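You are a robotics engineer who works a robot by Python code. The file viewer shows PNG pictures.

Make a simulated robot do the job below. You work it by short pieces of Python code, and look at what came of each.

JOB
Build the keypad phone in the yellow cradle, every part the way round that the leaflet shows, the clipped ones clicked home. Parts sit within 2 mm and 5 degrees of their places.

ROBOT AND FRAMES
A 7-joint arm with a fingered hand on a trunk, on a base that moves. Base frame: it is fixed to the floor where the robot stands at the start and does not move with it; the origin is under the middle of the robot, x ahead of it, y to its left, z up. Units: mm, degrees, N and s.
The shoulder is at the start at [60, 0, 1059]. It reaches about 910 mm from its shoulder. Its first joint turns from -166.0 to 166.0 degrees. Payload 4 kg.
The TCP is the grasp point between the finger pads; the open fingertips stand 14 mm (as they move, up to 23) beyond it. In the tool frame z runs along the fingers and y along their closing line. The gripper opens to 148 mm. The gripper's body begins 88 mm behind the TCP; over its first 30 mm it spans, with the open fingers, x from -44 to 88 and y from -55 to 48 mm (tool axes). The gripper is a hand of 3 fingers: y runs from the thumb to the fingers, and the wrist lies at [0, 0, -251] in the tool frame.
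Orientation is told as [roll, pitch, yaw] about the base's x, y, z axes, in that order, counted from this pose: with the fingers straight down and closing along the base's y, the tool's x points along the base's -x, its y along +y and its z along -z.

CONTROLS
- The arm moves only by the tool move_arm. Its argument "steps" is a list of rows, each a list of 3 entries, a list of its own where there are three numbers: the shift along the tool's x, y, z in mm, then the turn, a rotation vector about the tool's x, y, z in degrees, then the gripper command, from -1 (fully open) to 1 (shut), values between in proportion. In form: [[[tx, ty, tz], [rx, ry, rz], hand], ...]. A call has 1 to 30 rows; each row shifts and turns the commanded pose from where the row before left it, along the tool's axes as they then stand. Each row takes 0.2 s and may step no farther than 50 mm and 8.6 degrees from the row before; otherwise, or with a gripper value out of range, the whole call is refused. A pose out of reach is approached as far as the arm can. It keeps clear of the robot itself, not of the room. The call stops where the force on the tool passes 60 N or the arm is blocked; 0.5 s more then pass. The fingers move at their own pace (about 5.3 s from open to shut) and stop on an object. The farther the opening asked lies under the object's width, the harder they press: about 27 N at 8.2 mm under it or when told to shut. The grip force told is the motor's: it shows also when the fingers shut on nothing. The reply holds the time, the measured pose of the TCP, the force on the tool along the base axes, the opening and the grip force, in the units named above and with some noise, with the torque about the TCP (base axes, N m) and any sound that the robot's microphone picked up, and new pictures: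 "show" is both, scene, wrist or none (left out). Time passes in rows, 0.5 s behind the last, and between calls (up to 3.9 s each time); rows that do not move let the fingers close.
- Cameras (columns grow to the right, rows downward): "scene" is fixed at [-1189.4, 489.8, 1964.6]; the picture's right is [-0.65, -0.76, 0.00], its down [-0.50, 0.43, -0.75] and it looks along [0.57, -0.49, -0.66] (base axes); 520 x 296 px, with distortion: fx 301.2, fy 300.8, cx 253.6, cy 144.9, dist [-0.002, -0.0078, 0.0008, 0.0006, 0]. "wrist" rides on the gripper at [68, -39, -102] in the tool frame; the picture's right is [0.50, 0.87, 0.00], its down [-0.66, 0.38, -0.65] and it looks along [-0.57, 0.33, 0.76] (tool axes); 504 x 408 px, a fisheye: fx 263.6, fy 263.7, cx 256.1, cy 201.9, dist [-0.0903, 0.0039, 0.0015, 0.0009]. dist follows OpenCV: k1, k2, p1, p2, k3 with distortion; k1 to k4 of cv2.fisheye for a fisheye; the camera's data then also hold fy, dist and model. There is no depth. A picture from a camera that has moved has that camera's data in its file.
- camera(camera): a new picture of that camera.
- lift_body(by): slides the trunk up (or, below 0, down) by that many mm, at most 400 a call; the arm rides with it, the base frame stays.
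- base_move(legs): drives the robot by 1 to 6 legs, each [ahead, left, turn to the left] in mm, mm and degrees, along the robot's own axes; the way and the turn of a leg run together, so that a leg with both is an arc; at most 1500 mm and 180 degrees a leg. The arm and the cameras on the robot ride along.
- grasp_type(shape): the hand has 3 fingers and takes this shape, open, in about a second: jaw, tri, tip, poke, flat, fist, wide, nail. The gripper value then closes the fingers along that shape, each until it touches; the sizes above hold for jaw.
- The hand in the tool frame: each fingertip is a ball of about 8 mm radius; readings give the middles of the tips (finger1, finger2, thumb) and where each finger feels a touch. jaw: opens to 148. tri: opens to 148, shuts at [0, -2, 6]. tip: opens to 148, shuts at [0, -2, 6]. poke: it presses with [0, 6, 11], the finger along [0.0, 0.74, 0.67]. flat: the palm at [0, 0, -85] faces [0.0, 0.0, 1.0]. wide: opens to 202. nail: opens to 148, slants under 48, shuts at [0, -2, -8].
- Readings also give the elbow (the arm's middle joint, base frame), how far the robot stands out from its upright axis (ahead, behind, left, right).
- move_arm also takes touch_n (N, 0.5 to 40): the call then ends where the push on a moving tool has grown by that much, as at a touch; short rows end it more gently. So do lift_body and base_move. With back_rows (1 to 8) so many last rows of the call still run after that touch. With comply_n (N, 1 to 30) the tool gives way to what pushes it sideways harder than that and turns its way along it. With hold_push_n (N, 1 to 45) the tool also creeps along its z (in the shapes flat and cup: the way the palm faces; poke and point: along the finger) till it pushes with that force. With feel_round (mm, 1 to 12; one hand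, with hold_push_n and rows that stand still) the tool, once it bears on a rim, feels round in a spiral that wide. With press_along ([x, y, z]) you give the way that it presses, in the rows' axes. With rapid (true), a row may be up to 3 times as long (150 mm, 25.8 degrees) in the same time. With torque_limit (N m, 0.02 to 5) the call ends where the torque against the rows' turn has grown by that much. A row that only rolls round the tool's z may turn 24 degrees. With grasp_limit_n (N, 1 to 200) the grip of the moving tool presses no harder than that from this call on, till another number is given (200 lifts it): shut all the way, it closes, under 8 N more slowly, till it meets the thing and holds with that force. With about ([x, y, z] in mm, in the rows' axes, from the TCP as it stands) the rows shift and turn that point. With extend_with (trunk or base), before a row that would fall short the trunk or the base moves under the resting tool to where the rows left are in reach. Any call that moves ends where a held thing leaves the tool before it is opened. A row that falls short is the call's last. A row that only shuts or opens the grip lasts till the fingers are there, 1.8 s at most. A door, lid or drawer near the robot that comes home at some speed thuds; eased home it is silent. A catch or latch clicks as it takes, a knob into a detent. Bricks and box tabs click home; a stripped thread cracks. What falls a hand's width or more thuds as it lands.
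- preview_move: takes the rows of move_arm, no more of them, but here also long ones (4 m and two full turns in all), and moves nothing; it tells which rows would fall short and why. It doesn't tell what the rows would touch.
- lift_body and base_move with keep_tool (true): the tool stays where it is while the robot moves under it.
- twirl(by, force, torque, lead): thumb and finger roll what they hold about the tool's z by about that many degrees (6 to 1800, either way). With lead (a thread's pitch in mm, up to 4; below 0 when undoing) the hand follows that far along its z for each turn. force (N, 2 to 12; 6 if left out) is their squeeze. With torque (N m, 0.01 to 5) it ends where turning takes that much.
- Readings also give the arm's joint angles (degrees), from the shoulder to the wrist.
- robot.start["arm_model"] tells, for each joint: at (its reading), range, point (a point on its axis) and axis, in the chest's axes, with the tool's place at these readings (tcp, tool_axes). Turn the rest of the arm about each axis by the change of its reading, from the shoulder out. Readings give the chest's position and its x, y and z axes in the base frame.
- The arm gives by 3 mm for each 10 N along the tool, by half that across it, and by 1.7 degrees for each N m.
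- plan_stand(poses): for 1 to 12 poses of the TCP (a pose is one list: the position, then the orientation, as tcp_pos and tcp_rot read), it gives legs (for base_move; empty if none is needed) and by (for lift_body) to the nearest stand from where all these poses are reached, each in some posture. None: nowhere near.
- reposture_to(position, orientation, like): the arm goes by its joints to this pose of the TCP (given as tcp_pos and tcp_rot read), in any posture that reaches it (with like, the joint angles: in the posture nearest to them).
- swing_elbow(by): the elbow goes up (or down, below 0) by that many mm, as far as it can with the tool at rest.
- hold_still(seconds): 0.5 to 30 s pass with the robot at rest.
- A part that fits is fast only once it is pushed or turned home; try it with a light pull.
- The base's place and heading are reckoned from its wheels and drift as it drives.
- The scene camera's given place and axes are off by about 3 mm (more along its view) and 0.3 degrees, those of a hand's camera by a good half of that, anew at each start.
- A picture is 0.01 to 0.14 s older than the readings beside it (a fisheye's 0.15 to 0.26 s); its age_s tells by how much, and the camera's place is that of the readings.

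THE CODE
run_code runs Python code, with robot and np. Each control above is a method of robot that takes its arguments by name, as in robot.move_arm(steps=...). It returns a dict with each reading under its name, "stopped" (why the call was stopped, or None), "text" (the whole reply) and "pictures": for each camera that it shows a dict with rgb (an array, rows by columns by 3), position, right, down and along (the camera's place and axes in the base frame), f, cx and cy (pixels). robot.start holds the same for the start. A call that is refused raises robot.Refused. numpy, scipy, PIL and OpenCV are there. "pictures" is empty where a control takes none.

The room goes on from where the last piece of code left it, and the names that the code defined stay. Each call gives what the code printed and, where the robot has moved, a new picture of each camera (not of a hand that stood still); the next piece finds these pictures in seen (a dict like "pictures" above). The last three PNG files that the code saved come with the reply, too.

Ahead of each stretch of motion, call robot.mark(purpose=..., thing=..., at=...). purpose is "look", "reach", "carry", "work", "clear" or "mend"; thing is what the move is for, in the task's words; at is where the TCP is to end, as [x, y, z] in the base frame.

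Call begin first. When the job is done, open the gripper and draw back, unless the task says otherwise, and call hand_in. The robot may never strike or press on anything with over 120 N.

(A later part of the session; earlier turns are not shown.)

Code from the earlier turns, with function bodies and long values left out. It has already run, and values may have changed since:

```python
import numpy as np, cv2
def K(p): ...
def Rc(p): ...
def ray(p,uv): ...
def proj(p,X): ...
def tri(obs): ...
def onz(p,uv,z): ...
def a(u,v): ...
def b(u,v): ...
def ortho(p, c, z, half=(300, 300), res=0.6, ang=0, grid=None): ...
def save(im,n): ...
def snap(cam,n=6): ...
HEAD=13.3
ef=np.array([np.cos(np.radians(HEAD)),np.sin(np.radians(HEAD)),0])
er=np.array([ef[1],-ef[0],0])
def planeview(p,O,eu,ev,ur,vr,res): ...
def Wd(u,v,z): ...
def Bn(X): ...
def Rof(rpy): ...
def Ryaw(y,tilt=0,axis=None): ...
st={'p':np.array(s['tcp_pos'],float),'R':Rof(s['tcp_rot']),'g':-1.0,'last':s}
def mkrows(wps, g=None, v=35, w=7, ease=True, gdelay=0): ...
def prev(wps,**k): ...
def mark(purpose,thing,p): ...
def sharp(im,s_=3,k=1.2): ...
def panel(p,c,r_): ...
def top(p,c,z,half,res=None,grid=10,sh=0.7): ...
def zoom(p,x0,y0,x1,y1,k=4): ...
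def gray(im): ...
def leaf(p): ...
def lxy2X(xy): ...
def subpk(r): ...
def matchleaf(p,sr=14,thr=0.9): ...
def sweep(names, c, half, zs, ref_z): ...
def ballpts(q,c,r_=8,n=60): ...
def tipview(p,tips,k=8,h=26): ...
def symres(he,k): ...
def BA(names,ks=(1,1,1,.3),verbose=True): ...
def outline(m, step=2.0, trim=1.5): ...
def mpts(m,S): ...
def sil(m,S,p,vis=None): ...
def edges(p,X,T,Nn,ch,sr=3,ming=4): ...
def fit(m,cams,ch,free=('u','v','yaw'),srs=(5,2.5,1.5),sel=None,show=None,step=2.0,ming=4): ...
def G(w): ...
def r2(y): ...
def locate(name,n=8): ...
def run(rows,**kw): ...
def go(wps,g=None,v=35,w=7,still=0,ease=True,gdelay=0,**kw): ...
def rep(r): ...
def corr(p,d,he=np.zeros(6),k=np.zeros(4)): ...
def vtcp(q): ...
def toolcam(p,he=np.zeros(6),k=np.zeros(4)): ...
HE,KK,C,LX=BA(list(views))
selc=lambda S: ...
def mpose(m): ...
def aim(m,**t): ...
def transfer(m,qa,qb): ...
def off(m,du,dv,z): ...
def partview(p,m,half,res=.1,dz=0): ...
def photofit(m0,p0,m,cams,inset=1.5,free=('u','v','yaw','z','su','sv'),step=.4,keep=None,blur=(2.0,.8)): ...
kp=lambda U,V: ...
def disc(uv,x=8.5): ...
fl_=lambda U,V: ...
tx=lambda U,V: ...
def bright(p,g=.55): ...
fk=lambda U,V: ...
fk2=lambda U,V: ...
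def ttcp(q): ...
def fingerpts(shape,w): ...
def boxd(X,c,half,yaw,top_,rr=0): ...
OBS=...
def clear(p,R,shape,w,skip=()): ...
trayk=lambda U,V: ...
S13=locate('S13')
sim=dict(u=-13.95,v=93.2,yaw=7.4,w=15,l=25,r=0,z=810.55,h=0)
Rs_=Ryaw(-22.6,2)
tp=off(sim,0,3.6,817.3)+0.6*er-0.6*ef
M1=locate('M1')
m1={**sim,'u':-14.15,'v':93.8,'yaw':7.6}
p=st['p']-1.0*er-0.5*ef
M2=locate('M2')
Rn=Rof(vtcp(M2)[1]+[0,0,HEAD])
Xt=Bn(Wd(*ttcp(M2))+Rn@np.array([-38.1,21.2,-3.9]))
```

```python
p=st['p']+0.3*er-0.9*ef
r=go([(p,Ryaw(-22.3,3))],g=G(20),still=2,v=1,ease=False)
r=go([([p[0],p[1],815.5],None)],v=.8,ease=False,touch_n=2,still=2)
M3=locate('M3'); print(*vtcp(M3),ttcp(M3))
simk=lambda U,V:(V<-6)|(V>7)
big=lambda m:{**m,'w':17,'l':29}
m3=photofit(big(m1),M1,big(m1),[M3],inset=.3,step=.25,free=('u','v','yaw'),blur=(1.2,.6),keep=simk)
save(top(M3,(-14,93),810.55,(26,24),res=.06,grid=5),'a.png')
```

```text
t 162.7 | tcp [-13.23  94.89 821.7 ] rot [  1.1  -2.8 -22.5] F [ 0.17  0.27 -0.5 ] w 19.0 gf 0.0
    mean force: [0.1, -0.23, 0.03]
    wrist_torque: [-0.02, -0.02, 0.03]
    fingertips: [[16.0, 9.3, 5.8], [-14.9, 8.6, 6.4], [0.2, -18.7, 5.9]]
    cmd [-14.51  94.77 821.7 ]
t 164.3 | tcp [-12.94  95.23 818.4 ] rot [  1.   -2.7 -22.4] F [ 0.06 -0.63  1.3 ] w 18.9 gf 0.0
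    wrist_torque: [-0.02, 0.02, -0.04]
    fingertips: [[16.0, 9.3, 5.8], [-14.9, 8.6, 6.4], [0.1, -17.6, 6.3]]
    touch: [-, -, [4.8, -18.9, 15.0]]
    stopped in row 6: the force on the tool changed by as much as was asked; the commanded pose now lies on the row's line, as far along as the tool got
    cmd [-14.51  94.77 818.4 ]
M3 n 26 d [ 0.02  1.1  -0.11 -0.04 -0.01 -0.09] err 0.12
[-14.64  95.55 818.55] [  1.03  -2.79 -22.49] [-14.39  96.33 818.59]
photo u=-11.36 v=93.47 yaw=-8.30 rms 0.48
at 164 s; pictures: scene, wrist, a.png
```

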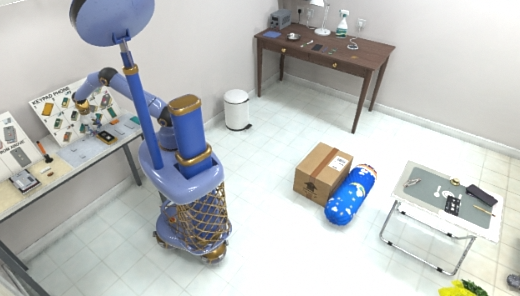

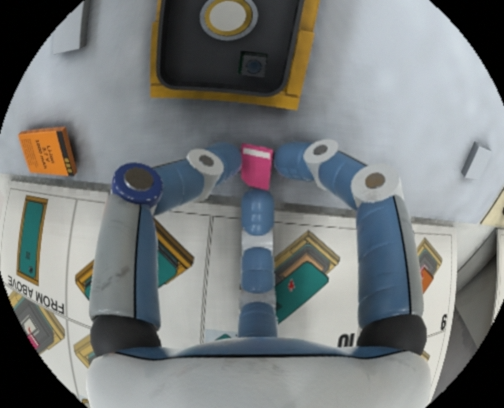

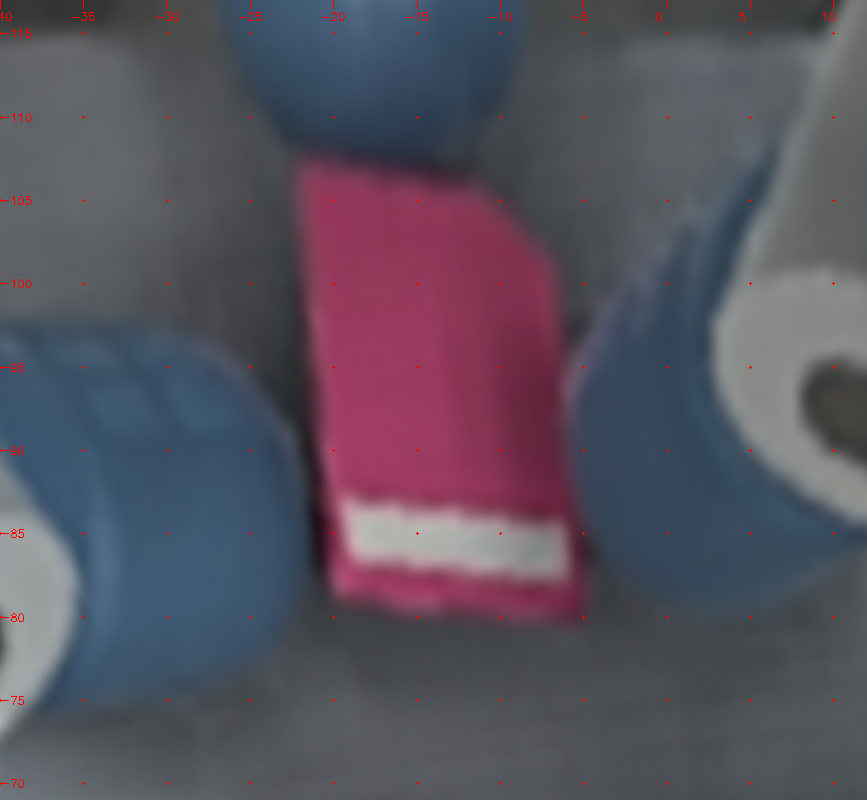

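```python
mark('mend','SIM card',Wd(-18,92.5,807.5))
p=st['p'].copy()
r=go([(p+.4*er+[0,0,4],None),(p+.4*er+[0,0,8],None)],v=1.3,still=1)
M4=locate('M4'); print(*vtcp(M4),ttcp(M4))
m4=photofit(big(m1),M1,big(m1),[M4],inset=.3,step=.25,free=('u','v','yaw'),blur=(1.2,.6),keep=simk)
save(top(M4,(-14,93),810.55,(26,24),res=.08,grid=5),'a.png')
for yaw in(0,2,4,6,8): print(yaw,clear((-18.1,92.7,807.3),Ryaw(yaw),'nail',25))
```

```text
t 166.1 | tcp [-13.47  95.15 827.7 ] rot [  1.1  -2.9 -22.4] F [-0.46 -0.2  -0.4 ] w 18.8 gf 0.0
    wrist_torque: [-0.02, -0.01, -0.04]
    fingertips: [[16.0, 9.3, 5.8], [-14.9, 8.6, 6.4], [0.1, -17.6, 6.3]]
    cmd [-14.11  94.77 826.4 ]
M4 n 27 d [ 0.5   1.25 -0.68  0.02  0.01 -0.02] err 0.12
[-14.66  95.34 826.16] [  1.05  -2.77 -22.49] [-14.41  96.13 826.2 ]
photo u=-13.95 v=92.79 yaw=5.69 rms 0.27
0 {'leaf': -0.6, 'cradle': 3.5, 'phone': 15.6, 'sim': 1.5, 'bat': 60.7}
2 {'leaf': 0.1, 'cradle': 2.4, 'phone': 14.1, 'sim': 1.6, 'bat': 60.7}
4 {'leaf': 0.8, 'cradle': 1.3, 'phone': 12.6, 'sim': 1.5, 'bat': 60.8}
6 {'leaf': 1.5, 'cradle': 0.3, 'phone': 11.1, 'sim': 1.2, 'bat': 60.9}
8 {'leaf': 2.3, 'cradle': -0.7, 'phone': 9.6, 'sim': 0.9, 'bat': 61.1}
at 166 s; pictures: scene, wrist, a.png
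```

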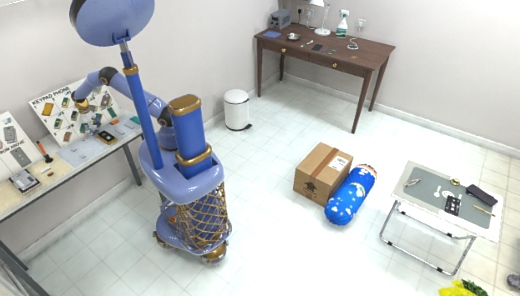

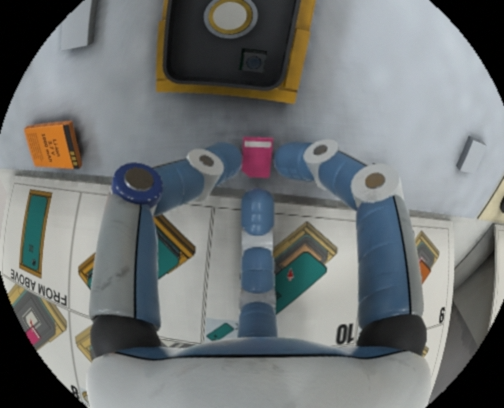

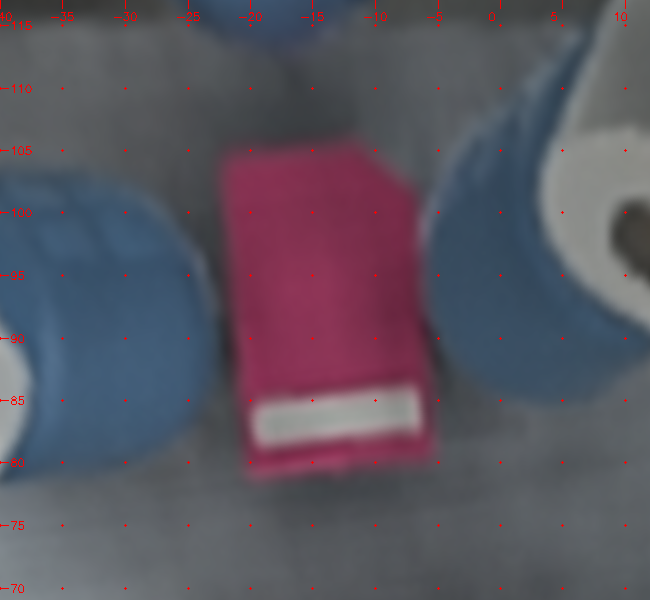

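```python
r=go([(Wd(-15,91,842),Ryaw(-15)),(Wd(-18,69,855),Ryaw(5.3))],v=12,g=G(60),gdelay=1)
r=robot.grasp_type(shape='nail'); st['g']=-1.; st['last']=r
r=go([(Wd(-18,78,850),None),(Wd(-17.7,91,836),None),(Wd(-17.7,91,819),None)],g=G(25),v=2.2,still=3,grasp_limit_n=8)
M5=locate('M5'); print(*vtcp(M5),ttcp(M5))
m5=photofit(big(m1),M1,big(m4),[M5],inset=.3,step=.25,free=('u','v','yaw'),blur=(1.2,.6),keep=simk)
save(top(M5,(-16,93),810.55,(26,24),res=.06,grid=5),'a.png')
```

```text
t 167.7 | tcp [-16.91  69.76 855.8 ] rot [-0.2  0.2  4.8] F [ 0.37 -0.19 -0.4 ] w 59.0 gf 0.1
    wrist_torque: [0.01, 0.0, 0.01]
    fingertips: [[33.0, 18.6, 6.7], [-32.8, 18.3, 6.4], [-0.4, -38.0, 6.3]]
    cmd [-18.  69. 855.]
t 173.8 | tcp [-15.67  90.64 819.9 ] rot [-0.2  0.2  5.2] F [ 1.07  0.16 -0.4 ] w 25.5 gf 0.1
    mean force: [0.44, 0.07, -0.02]
    wrist_torque: [-0.02, 0.0, 0.03]
    fingertips: [[17.7, 10.2, -8.4], [-17.9, 10.0, -9.2], [-0.3, -20.7, -9.0]]
    cmd [-17.7  91.  819. ]
M5 n 24 d [ 0.73  0.37  0.17  0.05 -0.01  0.04] err 0.13
[-16.58  91.49 819.9 ] [-0.23  0.16  5.2 ] [-16.73  92.31 819.9 ]
photo u=-13.80 v=92.73 yaw=5.34 rms 0.25
at 174 s; pictures: scene, wrist, a.png
```

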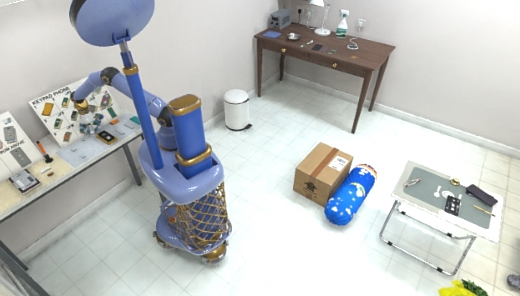

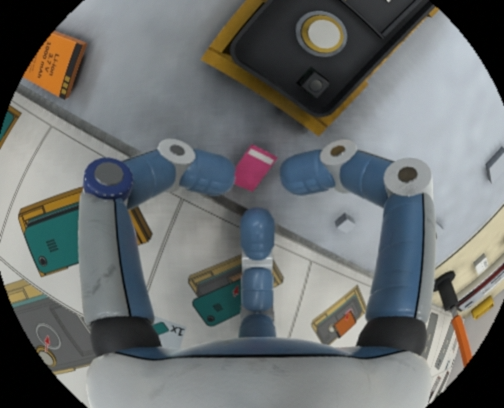

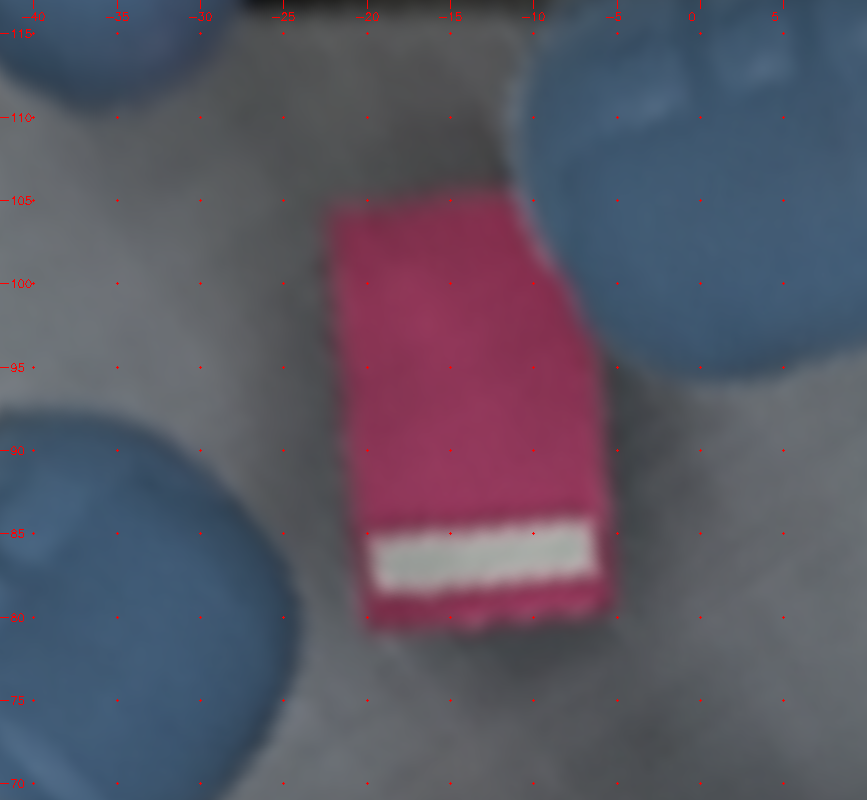

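```python
m5={**m1,'u':-13.8,'v':92.8,'yaw':5.5}
p=st['p']-0.9*er+0.1*ef
mark('reach','SIM card',[p[0],p[1],806.8])
r=go([([p[0],p[1],816],Ryaw(5.6)),([p[0],p[1],807.5],None)],v=1.4,ease=False,touch_n=2,still=2)
M6=locate('M6'); print(*vtcp(M6),ttcp(M6))
save(top(M6,(-16,93),810.55,(26,24),res=.06,grid=5),'a.png')
```

```text
t 176.2 | tcp [-16.34  91.72 808.4 ] rot [-0.2  0.1  5.2] F [ 0.25 -0.26 -0.4 ] w 25.5 gf 0.1
    mean force: [-0.19, -0.35, -0.28]
    wrist_torque: [0.0, -0.01, 0.01]
    fingertips: [[17.7, 10.2, -8.4], [-17.9, 10.0, -9.2], [-0.3, -20.7, -9.0]]
    cmd [-18.6  91.1 807.5]
M6 n 15 d [ 0.6   0.39  0.18 -0.02 -0.05  0.02] err 0.2
[-17.46  91.49 808.39] [-0.24  0.17  5.23] [-17.6   92.3  808.38]
at 176 s; pictures: scene, wrist, a.png
```

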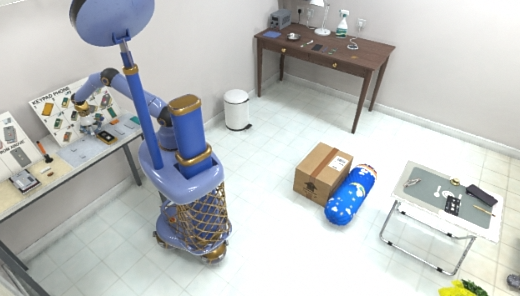

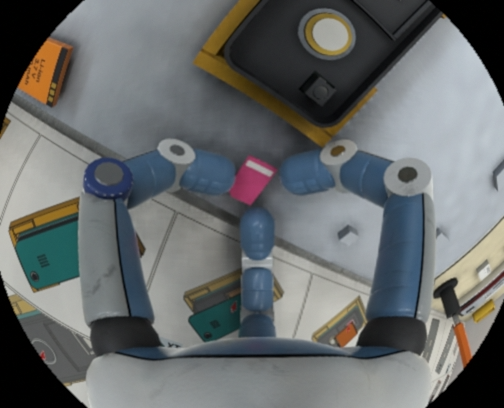

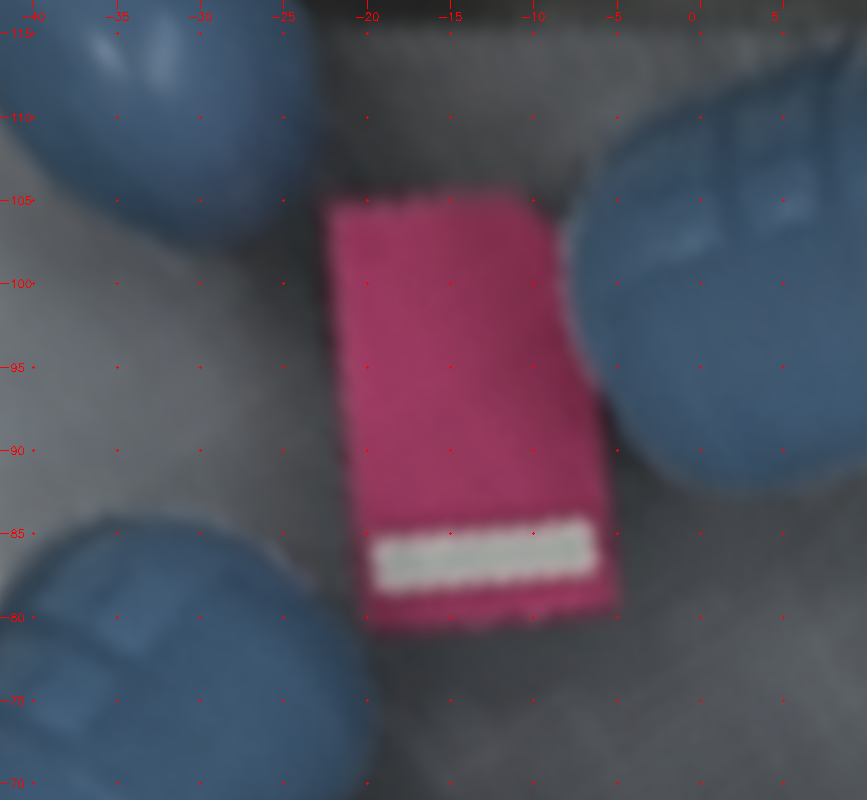

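```python
r=go([(st['p']-0.15*er+0.1*ef-[0,0,1.5],None)],v=.75,ease=False,still=2)
r=go([(st['p'],None)],g=G(7),still=3,grasp_limit_n=2.5)
M7=locate('M7'); print(*vtcp(M7),ttcp(M7))
save(top(M7,(-16,93),810.55,(26,24),res=.06,grid=5),'a.png')
```

```text
t 177.3 | tcp [-17.71  91.12 807.  ] rot [-0.2  0.1  5.2] F [ 0.36  0.22 -0.3 ] w 25.5 gf 0.1
    mean force: [-0.15, 0.26, 0.12]
    wrist_torque: [-0.02, -0.03, 0.01]
    fingertips: [[17.7, 10.2, -8.4], [-17.9, 10.0, -9.2], [-0.3, -20.7, -9.0]]
    cmd [-18.75  91.2  806.  ]
t 178.7 | tcp [-16.5   91.45 807.9 ] rot [-0.2  0.1  5.2] F [-0.56 -0.18  1.9 ] w 16.8 gf 2.9
    mean force: [0.01, 0.27, 1.21]
    wrist_torque: [-0.03, -0.02, 0.03]
    fingertips: [[12.9, 8.3, -9.4], [-12.4, 8.2, -8.7], [0.5, -15.7, -9.0]]
    touch: [[13.2, 3.2, -1.7], [-12.1, 3.8, -3.5], [0.3, -11.4, -3.0]]
    cmd [-18.75  91.2  806.  ]
M7 n 14 d [ 0.63  0.22  0.15 -0.03 -0.03  0.03] err 0.18
[-17.46  91.56 807.77] [-0.25  0.12  5.22] [-17.6   92.38 807.77]
at 179 s; pictures: scene, wrist, a.png
```

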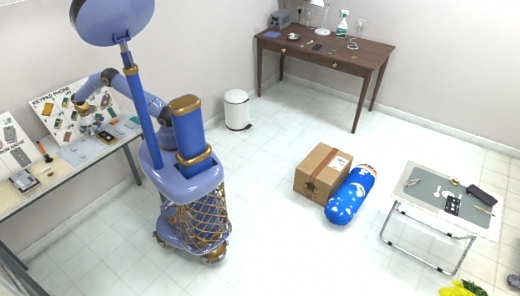

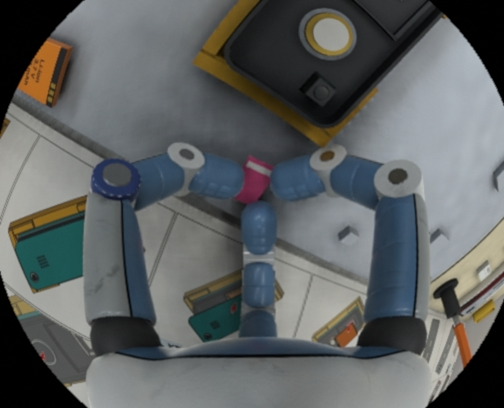

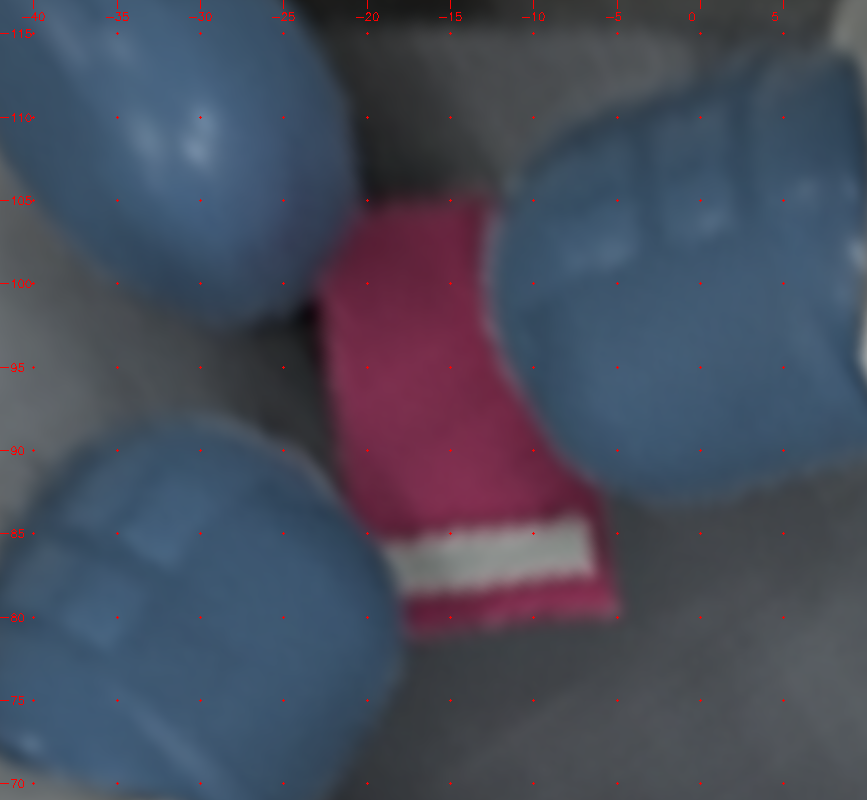

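```python
mark('carry','SIM card',Wd(2,-31.5,825.5))
r=go([(st['p']+[0,0,6],None)],v=1.5,still=2)
M8=locate('M8'); print(*vtcp(M8),ttcp(M8))
m7={**m5,'u':-14.0,'v':92.7}
m8=transfer(m7,M7,M8)
save(np.hstack([zoom(M7,220,135,295,220,8),zoom(M8,220,135,295,220,8)]),'a.png')
```

```text
t 180.2 | tcp [-18.64  91.13 813.1 ] rot [-0.2  0.2  5.2] F [-0.37  0.19  1.3 ] w 16.1 gf 2.6
    mean force: [0.25, 0.0, 0.1]
    wrist_torque: [0.01, -0.01, 0.0]
    fingertips: [[12.0, 8.2, -9.2], [-12.4, 8.2, -8.7], [-0.2, -15.8, -7.7]]
    touch: [[12.7, 3.1, -0.9], [-11.5, 3.2, -2.8], [2.1, -12.3, -1.5]]
    cmd [-18.75  91.2  812.  ]
M8 n 17 d [ 0.38 -0.19  0.03 -0.02 -0.01 -0.02] err 0.12
[-17.84  91.59 812.98] [-0.23  0.15  5.19] [-17.99  92.41 812.98]
held {'u': -14.39, 'v': 92.73, 'z': 815.76, 'yaw': 5.47, 'su': -0.02, 'sv': -0.03}
at 180 s; pictures: scene, wrist, a.png
```

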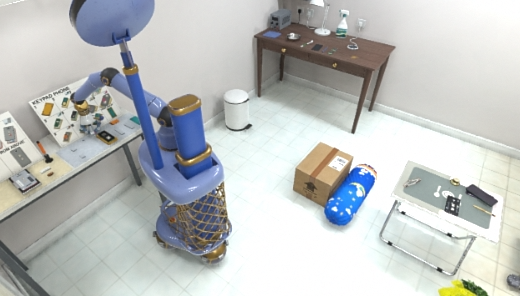

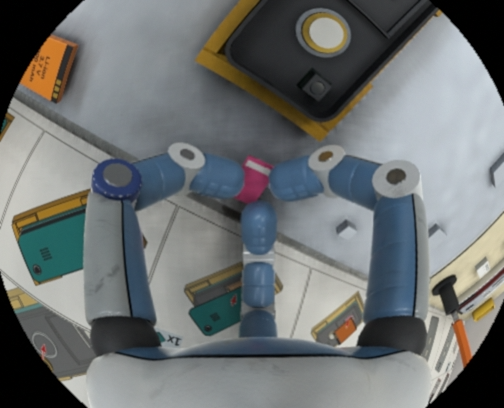

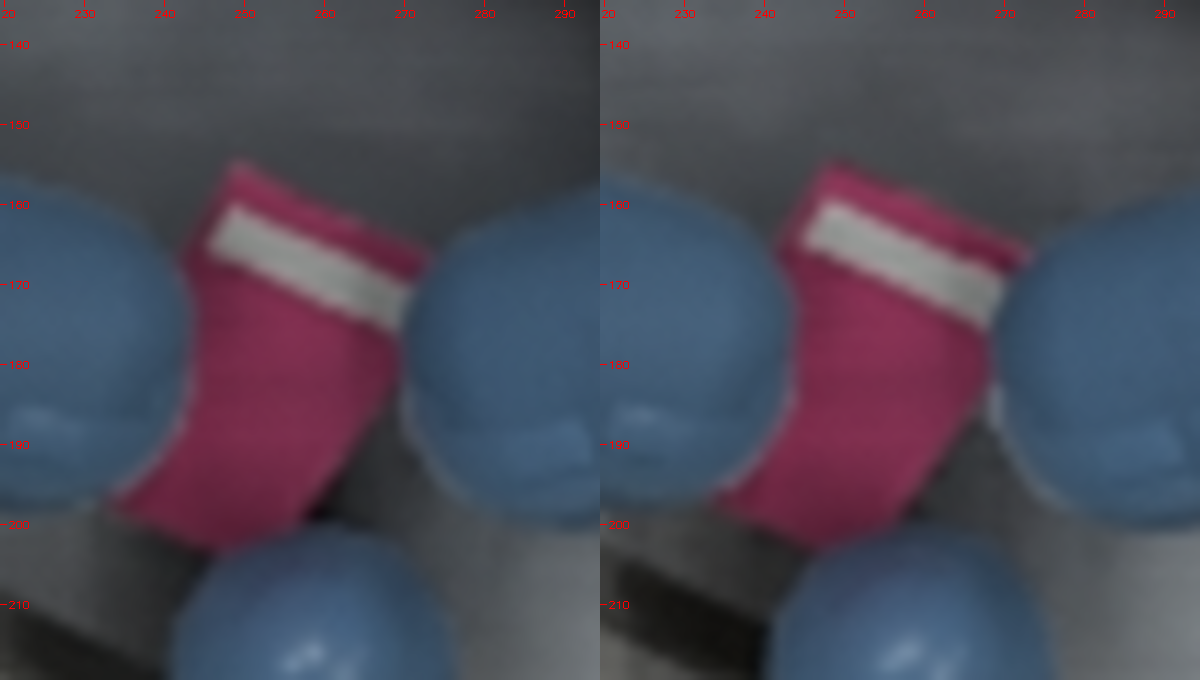

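```python
m8={**m8,'z':m8['z']-.55,'su':0,'sv':0}
TU,TV,TY=5.9,-31.3,-0.65
w1=aim(m8,z=834,v=88); w2=aim(m8,z=840,v=72,u=-11,yaw=4.5); w3=aim(m8,u=TU-1,v=TV+7,yaw=TY,z=839); w4=aim(m8,u=TU,v=TV,yaw=TY,z=833)
r=go([w1,w2,w3,w4],v=9,still=3)
M9=locate('M9'); print(*vtcp(M9),ttcp(M9)); m9=transfer(m8,M8,M9)
save(np.hstack([zoom(M8,220,135,295,220,8),zoom(M9,220,135,295,220,8)]),'a.png')
save(np.hstack([top(bright(p,.7),(6,-20),z,(36,55),res=.11,grid=5) for p,z in ((S13,822),(M9,822))]),'b.png')
```

```text
t 184.3 | tcp [  2.4 -31.6 829.8] rot [-0.1 -0.2 -0.6] F [0.46 0.2  0.6 ] w 16.1 gf 1.8
    mean force: [0.08, 0.06, 0.25]
    wrist_torque: [-0.02, 0.02, -0.06]
    fingertips: [[12.0, 8.2, -9.2], [-12.4, 8.2, -8.7], [-0.2, -15.8, -7.7]]
    touch: [[13.1, 2.4, -2.3], [-11.5, 3.0, -1.6], [1.8, -12.2, -2.1]]
    cmd [  1.4  -32.36 829.79]
M9 n 31 d [-0.59 -0.03  0.68 -0.03 -0.1  -0.02] err 0.09
[  2.23 -32.94 830.89] [-0.03 -0.19 -0.66] [  2.16 -32.11 830.89]
held {'u': 5.79, 'v': -32.17, 'z': 833.11, 'yaw': -0.38, 'su': -0.2, 'sv': 0.34}
at 184 s; pictures: scene, wrist, a.png, b.png
```

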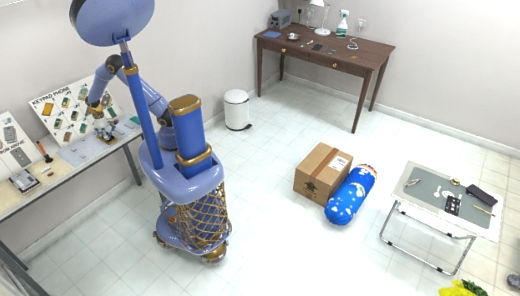

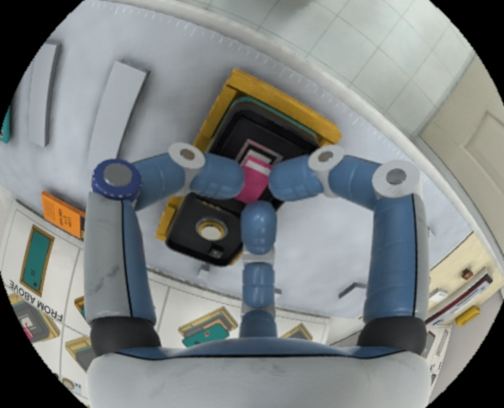

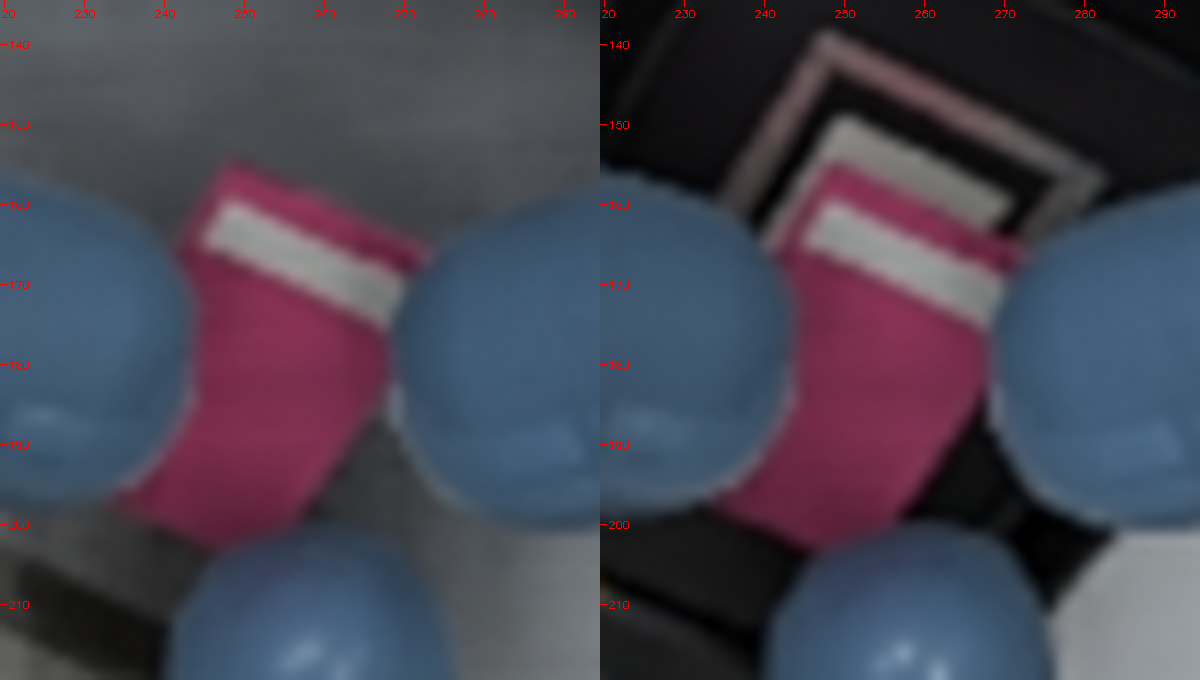

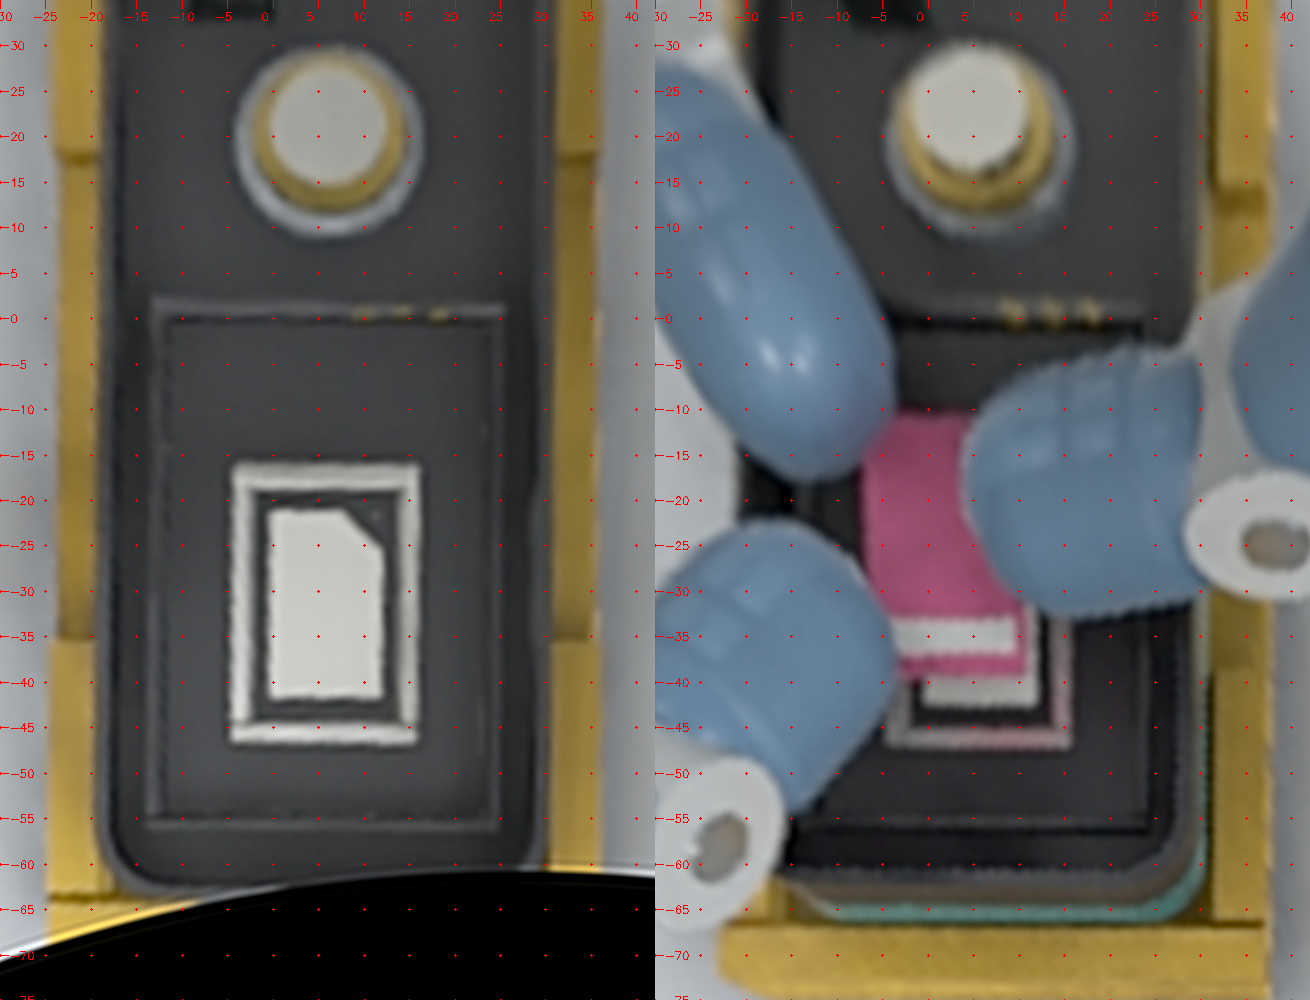

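```python
m9={**m9,'u':5.65,'v':-32.15,'yaw':0.6}
w1=aim(m9,u=5.5,v=-31.7,yaw=-.6,z=831.5); w2=aim(m9,u=5.5,v=-31.7,yaw=-.6,z=825.5)
r=go([w1,w2],v=.7,ease=False,touch_n=1.2,still=2)
M10=locate('M10'); print(*vtcp(M10),ttcp(M10)); m10=transfer(m9,M9,M10)
save(np.hstack([top(bright(p,.7),(6,-32),z,(24,28),res=.08,grid=5) for p,z in ((M10,822),(M10,m10['z']))]),'b.png')
```

```text
t 187.6 | tcp [  0.72 -31.72 823.5 ] rot [-0.1 -0.1 -1.8] F [ 0.54 -0.33  1.4 ] w 16.1 gf 2.9
    mean force: [0.91, 0.92, 1.44]
    wrist_torque: [-0.05, 0.0, -0.02]
    fingertips: [[12.0, 8.2, -9.2], [-12.4, 8.2, -8.7], [-0.2, -15.8, -7.7]]
    touch: [[13.1, 2.9, -2.0], [-10.6, 2.8, -2.3], [1.0, -15.9, -2.4]]
    stopped in row 14: the force on the tool changed by as much as was asked; the commanded pose now lies on the row's line, as far along as the tool got
    cmd [  1.25 -31.82 822.18]
M10 n 27 d [-0.28 -0.35  0.46  0.12 -0.04 -0.07] err 0.1
[  1.18 -32.02 823.95] [-0.14 -0.11 -1.88] [  1.14 -31.19 823.95]
held {'u': 4.62, 'v': -31.31, 'z': 826.18, 'yaw': -0.62, 'su': -0.08, 'sv': 0.26}
at 188 s; pictures: scene, wrist, b.png
```

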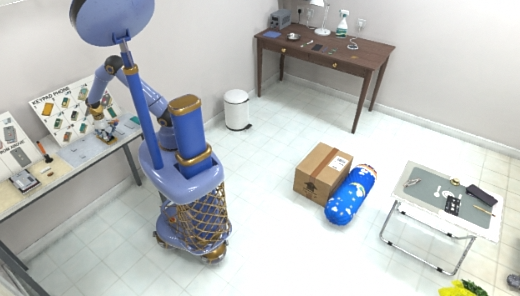

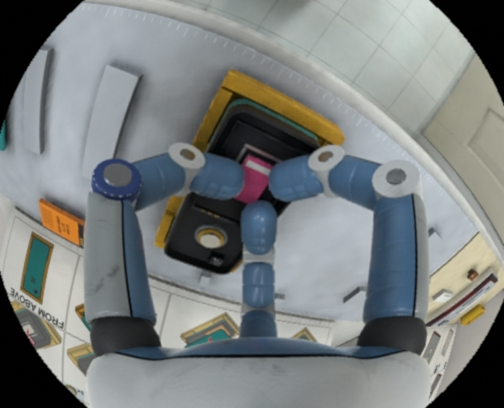

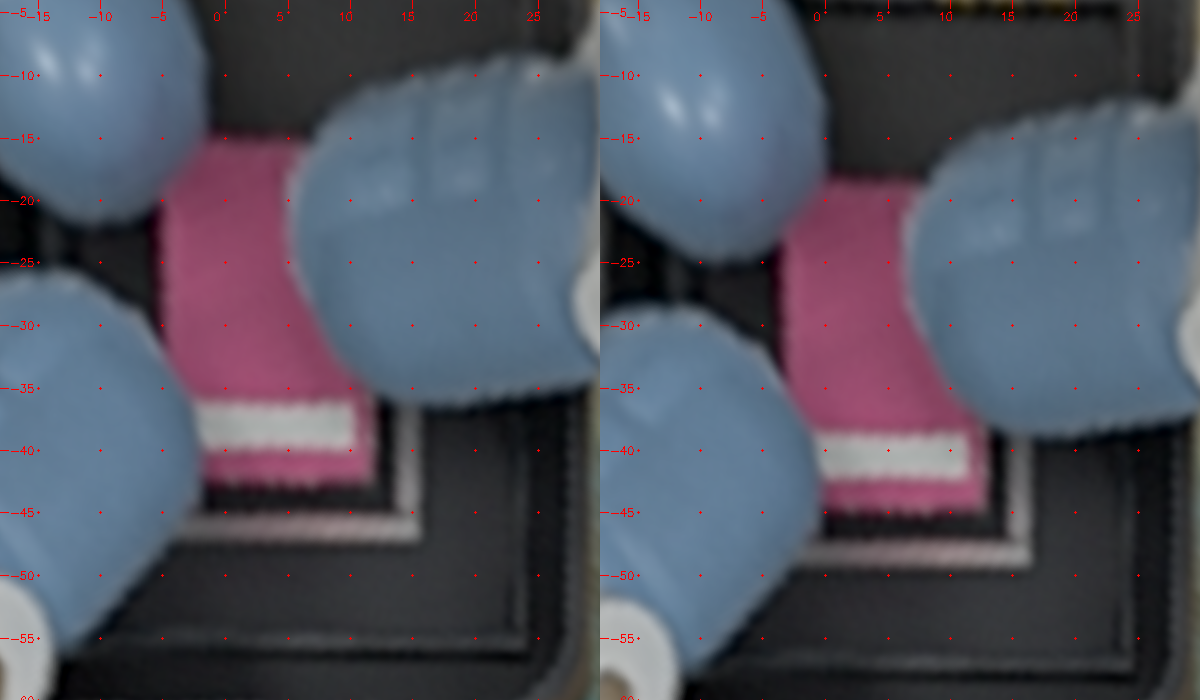

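```python
import inspect
print(st['g'], Bn(st['p']))
print(list(C.keys()))
```

```text
0.9054054054054054 [  1.25 -31.82 822.18]
['W1', 'L1', 'L2', 'A1', 'A2', 'A3', 'A4', 'A6', 'A7', 'A8', 'A9', 'A10', 'A11', 'B1', 'B2', 'B3', 'B4', 'B5', 'B6', 'B7', 'B8', 'B9', 'D1', 'D2', 'D3', 'D4', 'D5', 'D6', 'D7', 'D8', 'D9', 'D10', 'E1', 'E2', 'E3', 'E4', 'E5', 'E6', 'E7', 'E8', 'F1', 'F2', 'F3', 'F4', 'F5', 'F6', 'F7', 'F8', 'F9', 'F10', 'F11', 'F12', 'S2', 'S3', 'S4', 'S5', 'S6', 'S7', 'S8', 'S9', 'S10', 'S11', 'S12', 'S13', 'M1', 'M2', 'M3', 'M4', 'M5', 'M6', 'M7', 'M8', 'M9', 'M10']
at 188 s; pictures: none, as the robot has not moved
```

```python
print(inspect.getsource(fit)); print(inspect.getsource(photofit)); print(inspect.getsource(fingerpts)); print(OBS.keys())
p=C['M10']; save(top(p,(5,-30),824,(30,30),grid=5),'a.png'); save(cv2.resize(bright(p) if not isinstance(bright(p),dict) else bright(p)['rgb'],None,fx=2,fy=2),'b.png')
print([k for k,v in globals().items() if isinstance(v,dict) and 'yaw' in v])
```

```text
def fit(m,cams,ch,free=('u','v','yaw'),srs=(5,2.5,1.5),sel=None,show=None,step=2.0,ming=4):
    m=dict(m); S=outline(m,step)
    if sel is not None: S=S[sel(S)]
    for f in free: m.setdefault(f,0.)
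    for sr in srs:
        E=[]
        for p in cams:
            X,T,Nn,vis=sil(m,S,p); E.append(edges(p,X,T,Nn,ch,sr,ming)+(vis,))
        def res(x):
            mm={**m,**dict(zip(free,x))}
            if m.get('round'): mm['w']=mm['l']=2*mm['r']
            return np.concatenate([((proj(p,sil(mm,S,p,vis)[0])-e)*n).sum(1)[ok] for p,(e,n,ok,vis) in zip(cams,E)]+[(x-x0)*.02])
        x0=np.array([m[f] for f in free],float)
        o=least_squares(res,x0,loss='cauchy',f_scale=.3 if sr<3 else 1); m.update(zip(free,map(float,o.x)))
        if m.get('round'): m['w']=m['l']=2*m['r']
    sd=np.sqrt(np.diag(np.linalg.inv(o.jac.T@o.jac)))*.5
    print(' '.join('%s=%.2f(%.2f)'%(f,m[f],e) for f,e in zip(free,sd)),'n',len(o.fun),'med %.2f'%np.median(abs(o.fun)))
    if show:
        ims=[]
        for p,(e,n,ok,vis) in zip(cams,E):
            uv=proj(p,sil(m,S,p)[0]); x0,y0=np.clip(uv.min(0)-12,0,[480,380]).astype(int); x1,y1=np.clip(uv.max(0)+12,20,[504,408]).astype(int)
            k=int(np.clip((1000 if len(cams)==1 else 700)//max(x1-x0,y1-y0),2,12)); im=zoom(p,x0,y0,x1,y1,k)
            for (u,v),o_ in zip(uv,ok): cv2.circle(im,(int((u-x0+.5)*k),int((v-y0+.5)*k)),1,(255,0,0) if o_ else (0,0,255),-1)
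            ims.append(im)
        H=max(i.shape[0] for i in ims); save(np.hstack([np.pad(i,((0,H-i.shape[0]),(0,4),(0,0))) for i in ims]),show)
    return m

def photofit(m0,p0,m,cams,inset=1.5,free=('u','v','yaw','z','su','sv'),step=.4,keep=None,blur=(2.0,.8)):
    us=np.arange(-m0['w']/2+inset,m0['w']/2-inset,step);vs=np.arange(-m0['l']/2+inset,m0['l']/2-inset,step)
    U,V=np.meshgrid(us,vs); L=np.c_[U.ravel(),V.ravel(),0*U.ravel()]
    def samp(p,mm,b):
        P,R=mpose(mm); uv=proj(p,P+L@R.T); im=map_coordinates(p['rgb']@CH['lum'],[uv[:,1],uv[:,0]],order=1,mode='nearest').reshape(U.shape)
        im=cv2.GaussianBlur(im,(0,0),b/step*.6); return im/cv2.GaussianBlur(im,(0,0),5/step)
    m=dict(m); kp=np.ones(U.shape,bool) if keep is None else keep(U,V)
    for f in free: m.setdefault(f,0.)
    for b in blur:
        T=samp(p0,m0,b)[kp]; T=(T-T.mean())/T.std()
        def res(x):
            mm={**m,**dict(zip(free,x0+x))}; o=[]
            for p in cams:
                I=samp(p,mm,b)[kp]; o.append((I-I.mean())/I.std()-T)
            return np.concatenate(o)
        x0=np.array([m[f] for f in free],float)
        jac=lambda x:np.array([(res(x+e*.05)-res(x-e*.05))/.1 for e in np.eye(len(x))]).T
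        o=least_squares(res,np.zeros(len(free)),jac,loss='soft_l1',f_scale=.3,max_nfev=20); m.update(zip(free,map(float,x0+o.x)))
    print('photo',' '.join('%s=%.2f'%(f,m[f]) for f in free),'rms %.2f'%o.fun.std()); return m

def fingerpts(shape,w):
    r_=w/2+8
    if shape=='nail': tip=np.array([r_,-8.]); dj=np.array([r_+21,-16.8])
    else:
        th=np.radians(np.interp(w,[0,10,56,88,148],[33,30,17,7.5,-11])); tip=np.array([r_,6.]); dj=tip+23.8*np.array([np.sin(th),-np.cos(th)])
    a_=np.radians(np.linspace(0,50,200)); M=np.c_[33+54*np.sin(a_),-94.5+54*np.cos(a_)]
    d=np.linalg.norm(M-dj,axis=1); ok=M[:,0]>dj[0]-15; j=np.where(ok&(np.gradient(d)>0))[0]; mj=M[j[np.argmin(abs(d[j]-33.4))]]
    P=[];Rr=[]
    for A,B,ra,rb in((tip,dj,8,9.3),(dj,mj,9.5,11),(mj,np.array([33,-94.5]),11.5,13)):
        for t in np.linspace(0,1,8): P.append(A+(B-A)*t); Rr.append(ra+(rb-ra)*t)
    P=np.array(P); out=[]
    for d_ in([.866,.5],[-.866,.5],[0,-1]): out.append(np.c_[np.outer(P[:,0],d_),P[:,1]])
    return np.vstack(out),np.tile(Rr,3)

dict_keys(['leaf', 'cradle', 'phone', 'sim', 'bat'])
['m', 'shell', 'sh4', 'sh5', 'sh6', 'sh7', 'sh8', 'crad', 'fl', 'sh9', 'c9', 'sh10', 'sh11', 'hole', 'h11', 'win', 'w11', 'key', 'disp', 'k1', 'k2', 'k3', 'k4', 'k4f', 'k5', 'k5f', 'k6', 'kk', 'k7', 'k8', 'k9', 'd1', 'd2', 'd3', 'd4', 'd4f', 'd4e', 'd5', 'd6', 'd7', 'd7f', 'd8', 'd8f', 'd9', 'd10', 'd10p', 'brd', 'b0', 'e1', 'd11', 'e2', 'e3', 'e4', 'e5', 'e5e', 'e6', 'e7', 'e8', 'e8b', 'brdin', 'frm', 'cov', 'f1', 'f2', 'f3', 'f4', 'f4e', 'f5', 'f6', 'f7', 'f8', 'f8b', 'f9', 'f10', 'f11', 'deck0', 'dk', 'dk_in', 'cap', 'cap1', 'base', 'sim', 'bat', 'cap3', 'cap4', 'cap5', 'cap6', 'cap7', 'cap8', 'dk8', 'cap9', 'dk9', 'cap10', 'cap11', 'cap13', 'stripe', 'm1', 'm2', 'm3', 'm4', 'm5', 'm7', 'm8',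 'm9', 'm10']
at 188 s; pictures: a.png, b.png
```

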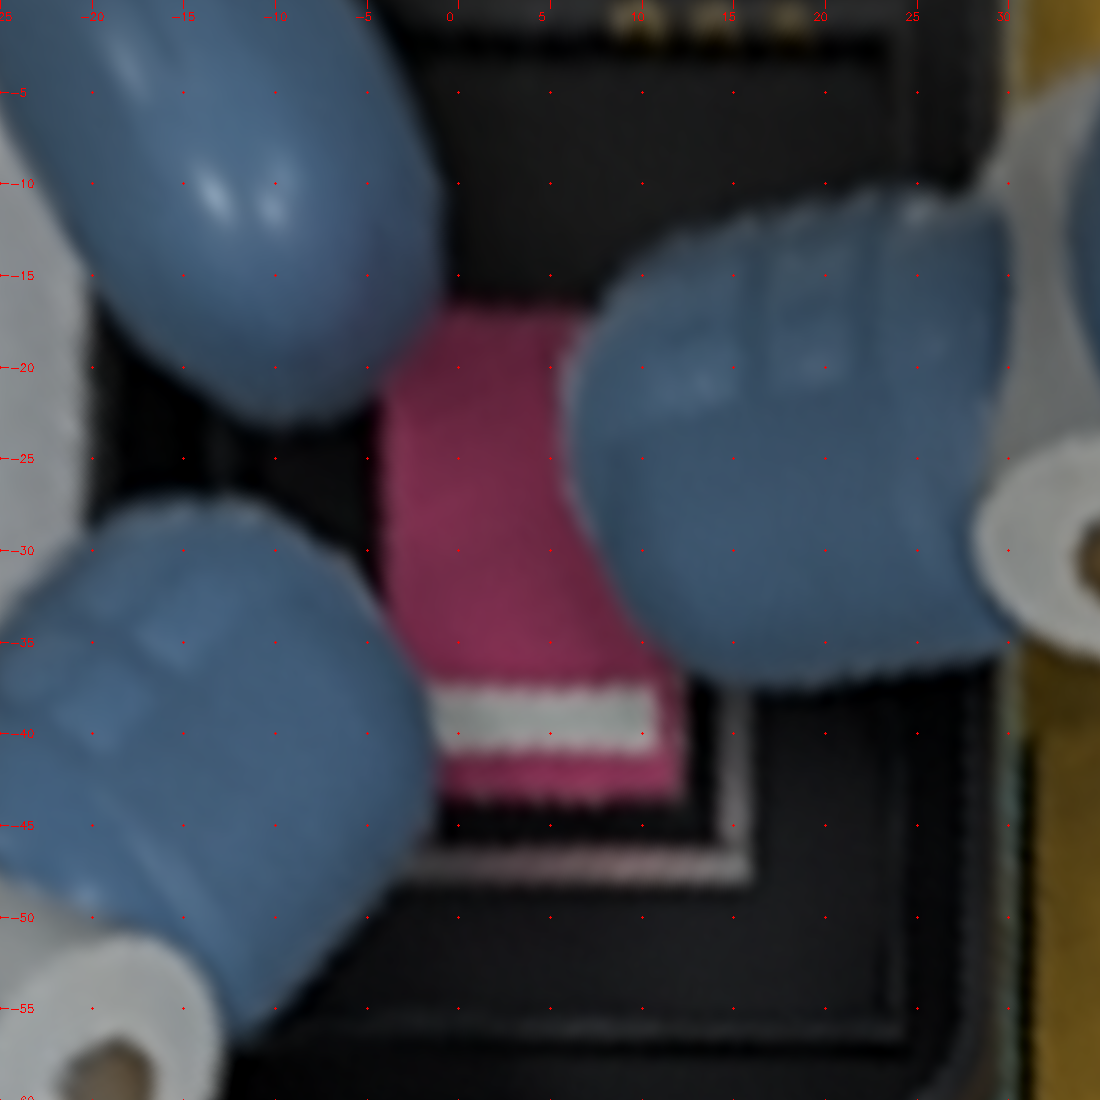

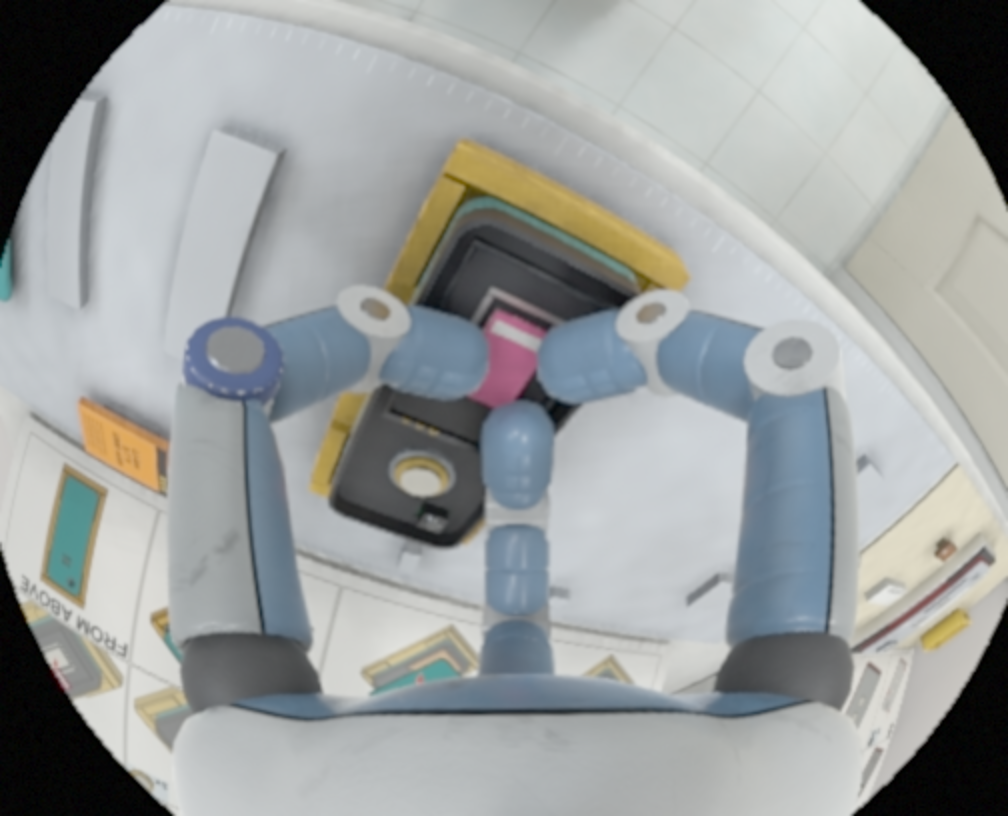

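```python
p=Wd(2.0,-31.85,823.1)
mark('carry','SIM card',p)
go([(p,None)],still=1,grasp_limit_n=2.5)
mark('clear','SIM card',p)
run([[[0,0,0],[0,0,0],G(22)]]*3,grasp_limit_n=2.5)
q=locate('M11'); print(vtcp(q))
save(top(q,(5,-30),822,(30,30),grid=5),'a.png')
```

```text
t 188.2 | tcp [  2.77 -32.2  825.  ] rot [-0.1 -0.1 -1.8] F [-0.18  0.56  0.8 ] w 16.1 gf 2.9
    wrist_torque: [-0.01, -0.02, -0.03]
    fingertips: [[12.0, 8.2, -9.2], [-12.4, 8.2, -8.7], [-0.2, -15.8, -7.7]]
    touch: [[12.3, 3.1, -2.4], [-11.2, 2.8, -2.2], [1.2, -12.2, -2.4]]
    cmd [  2.   -31.85 823.1 ]
t 189.7 | tcp [  2.57 -31.74 825.6 ] rot [-0.2 -0.1 -1.8] F [-1.94 -0.36  1.7 ] w 22.7 gf 0.1
    mean force: [-0.01, 0.53, 0.67]
    wrist_torque: [-0.02, -0.01, 0.0]
    fingertips: [[15.3, 9.6, -7.4], [-16.6, 10.1, -8.4], [0.0, -19.3, -6.8]]
    touch: [-, -, [0.3, -26.2, -2.7]]
    cmd [  2.   -31.85 823.1 ]
M11 n 26 d [-0.04  0.09  0.05  0.1   0.03 -0.03] err 0.07
(array([  2.18, -32.19, 824.89]), array([-0.13, -0.13, -1.85]))
at 190 s; pictures: scene, wrist, a.png
```

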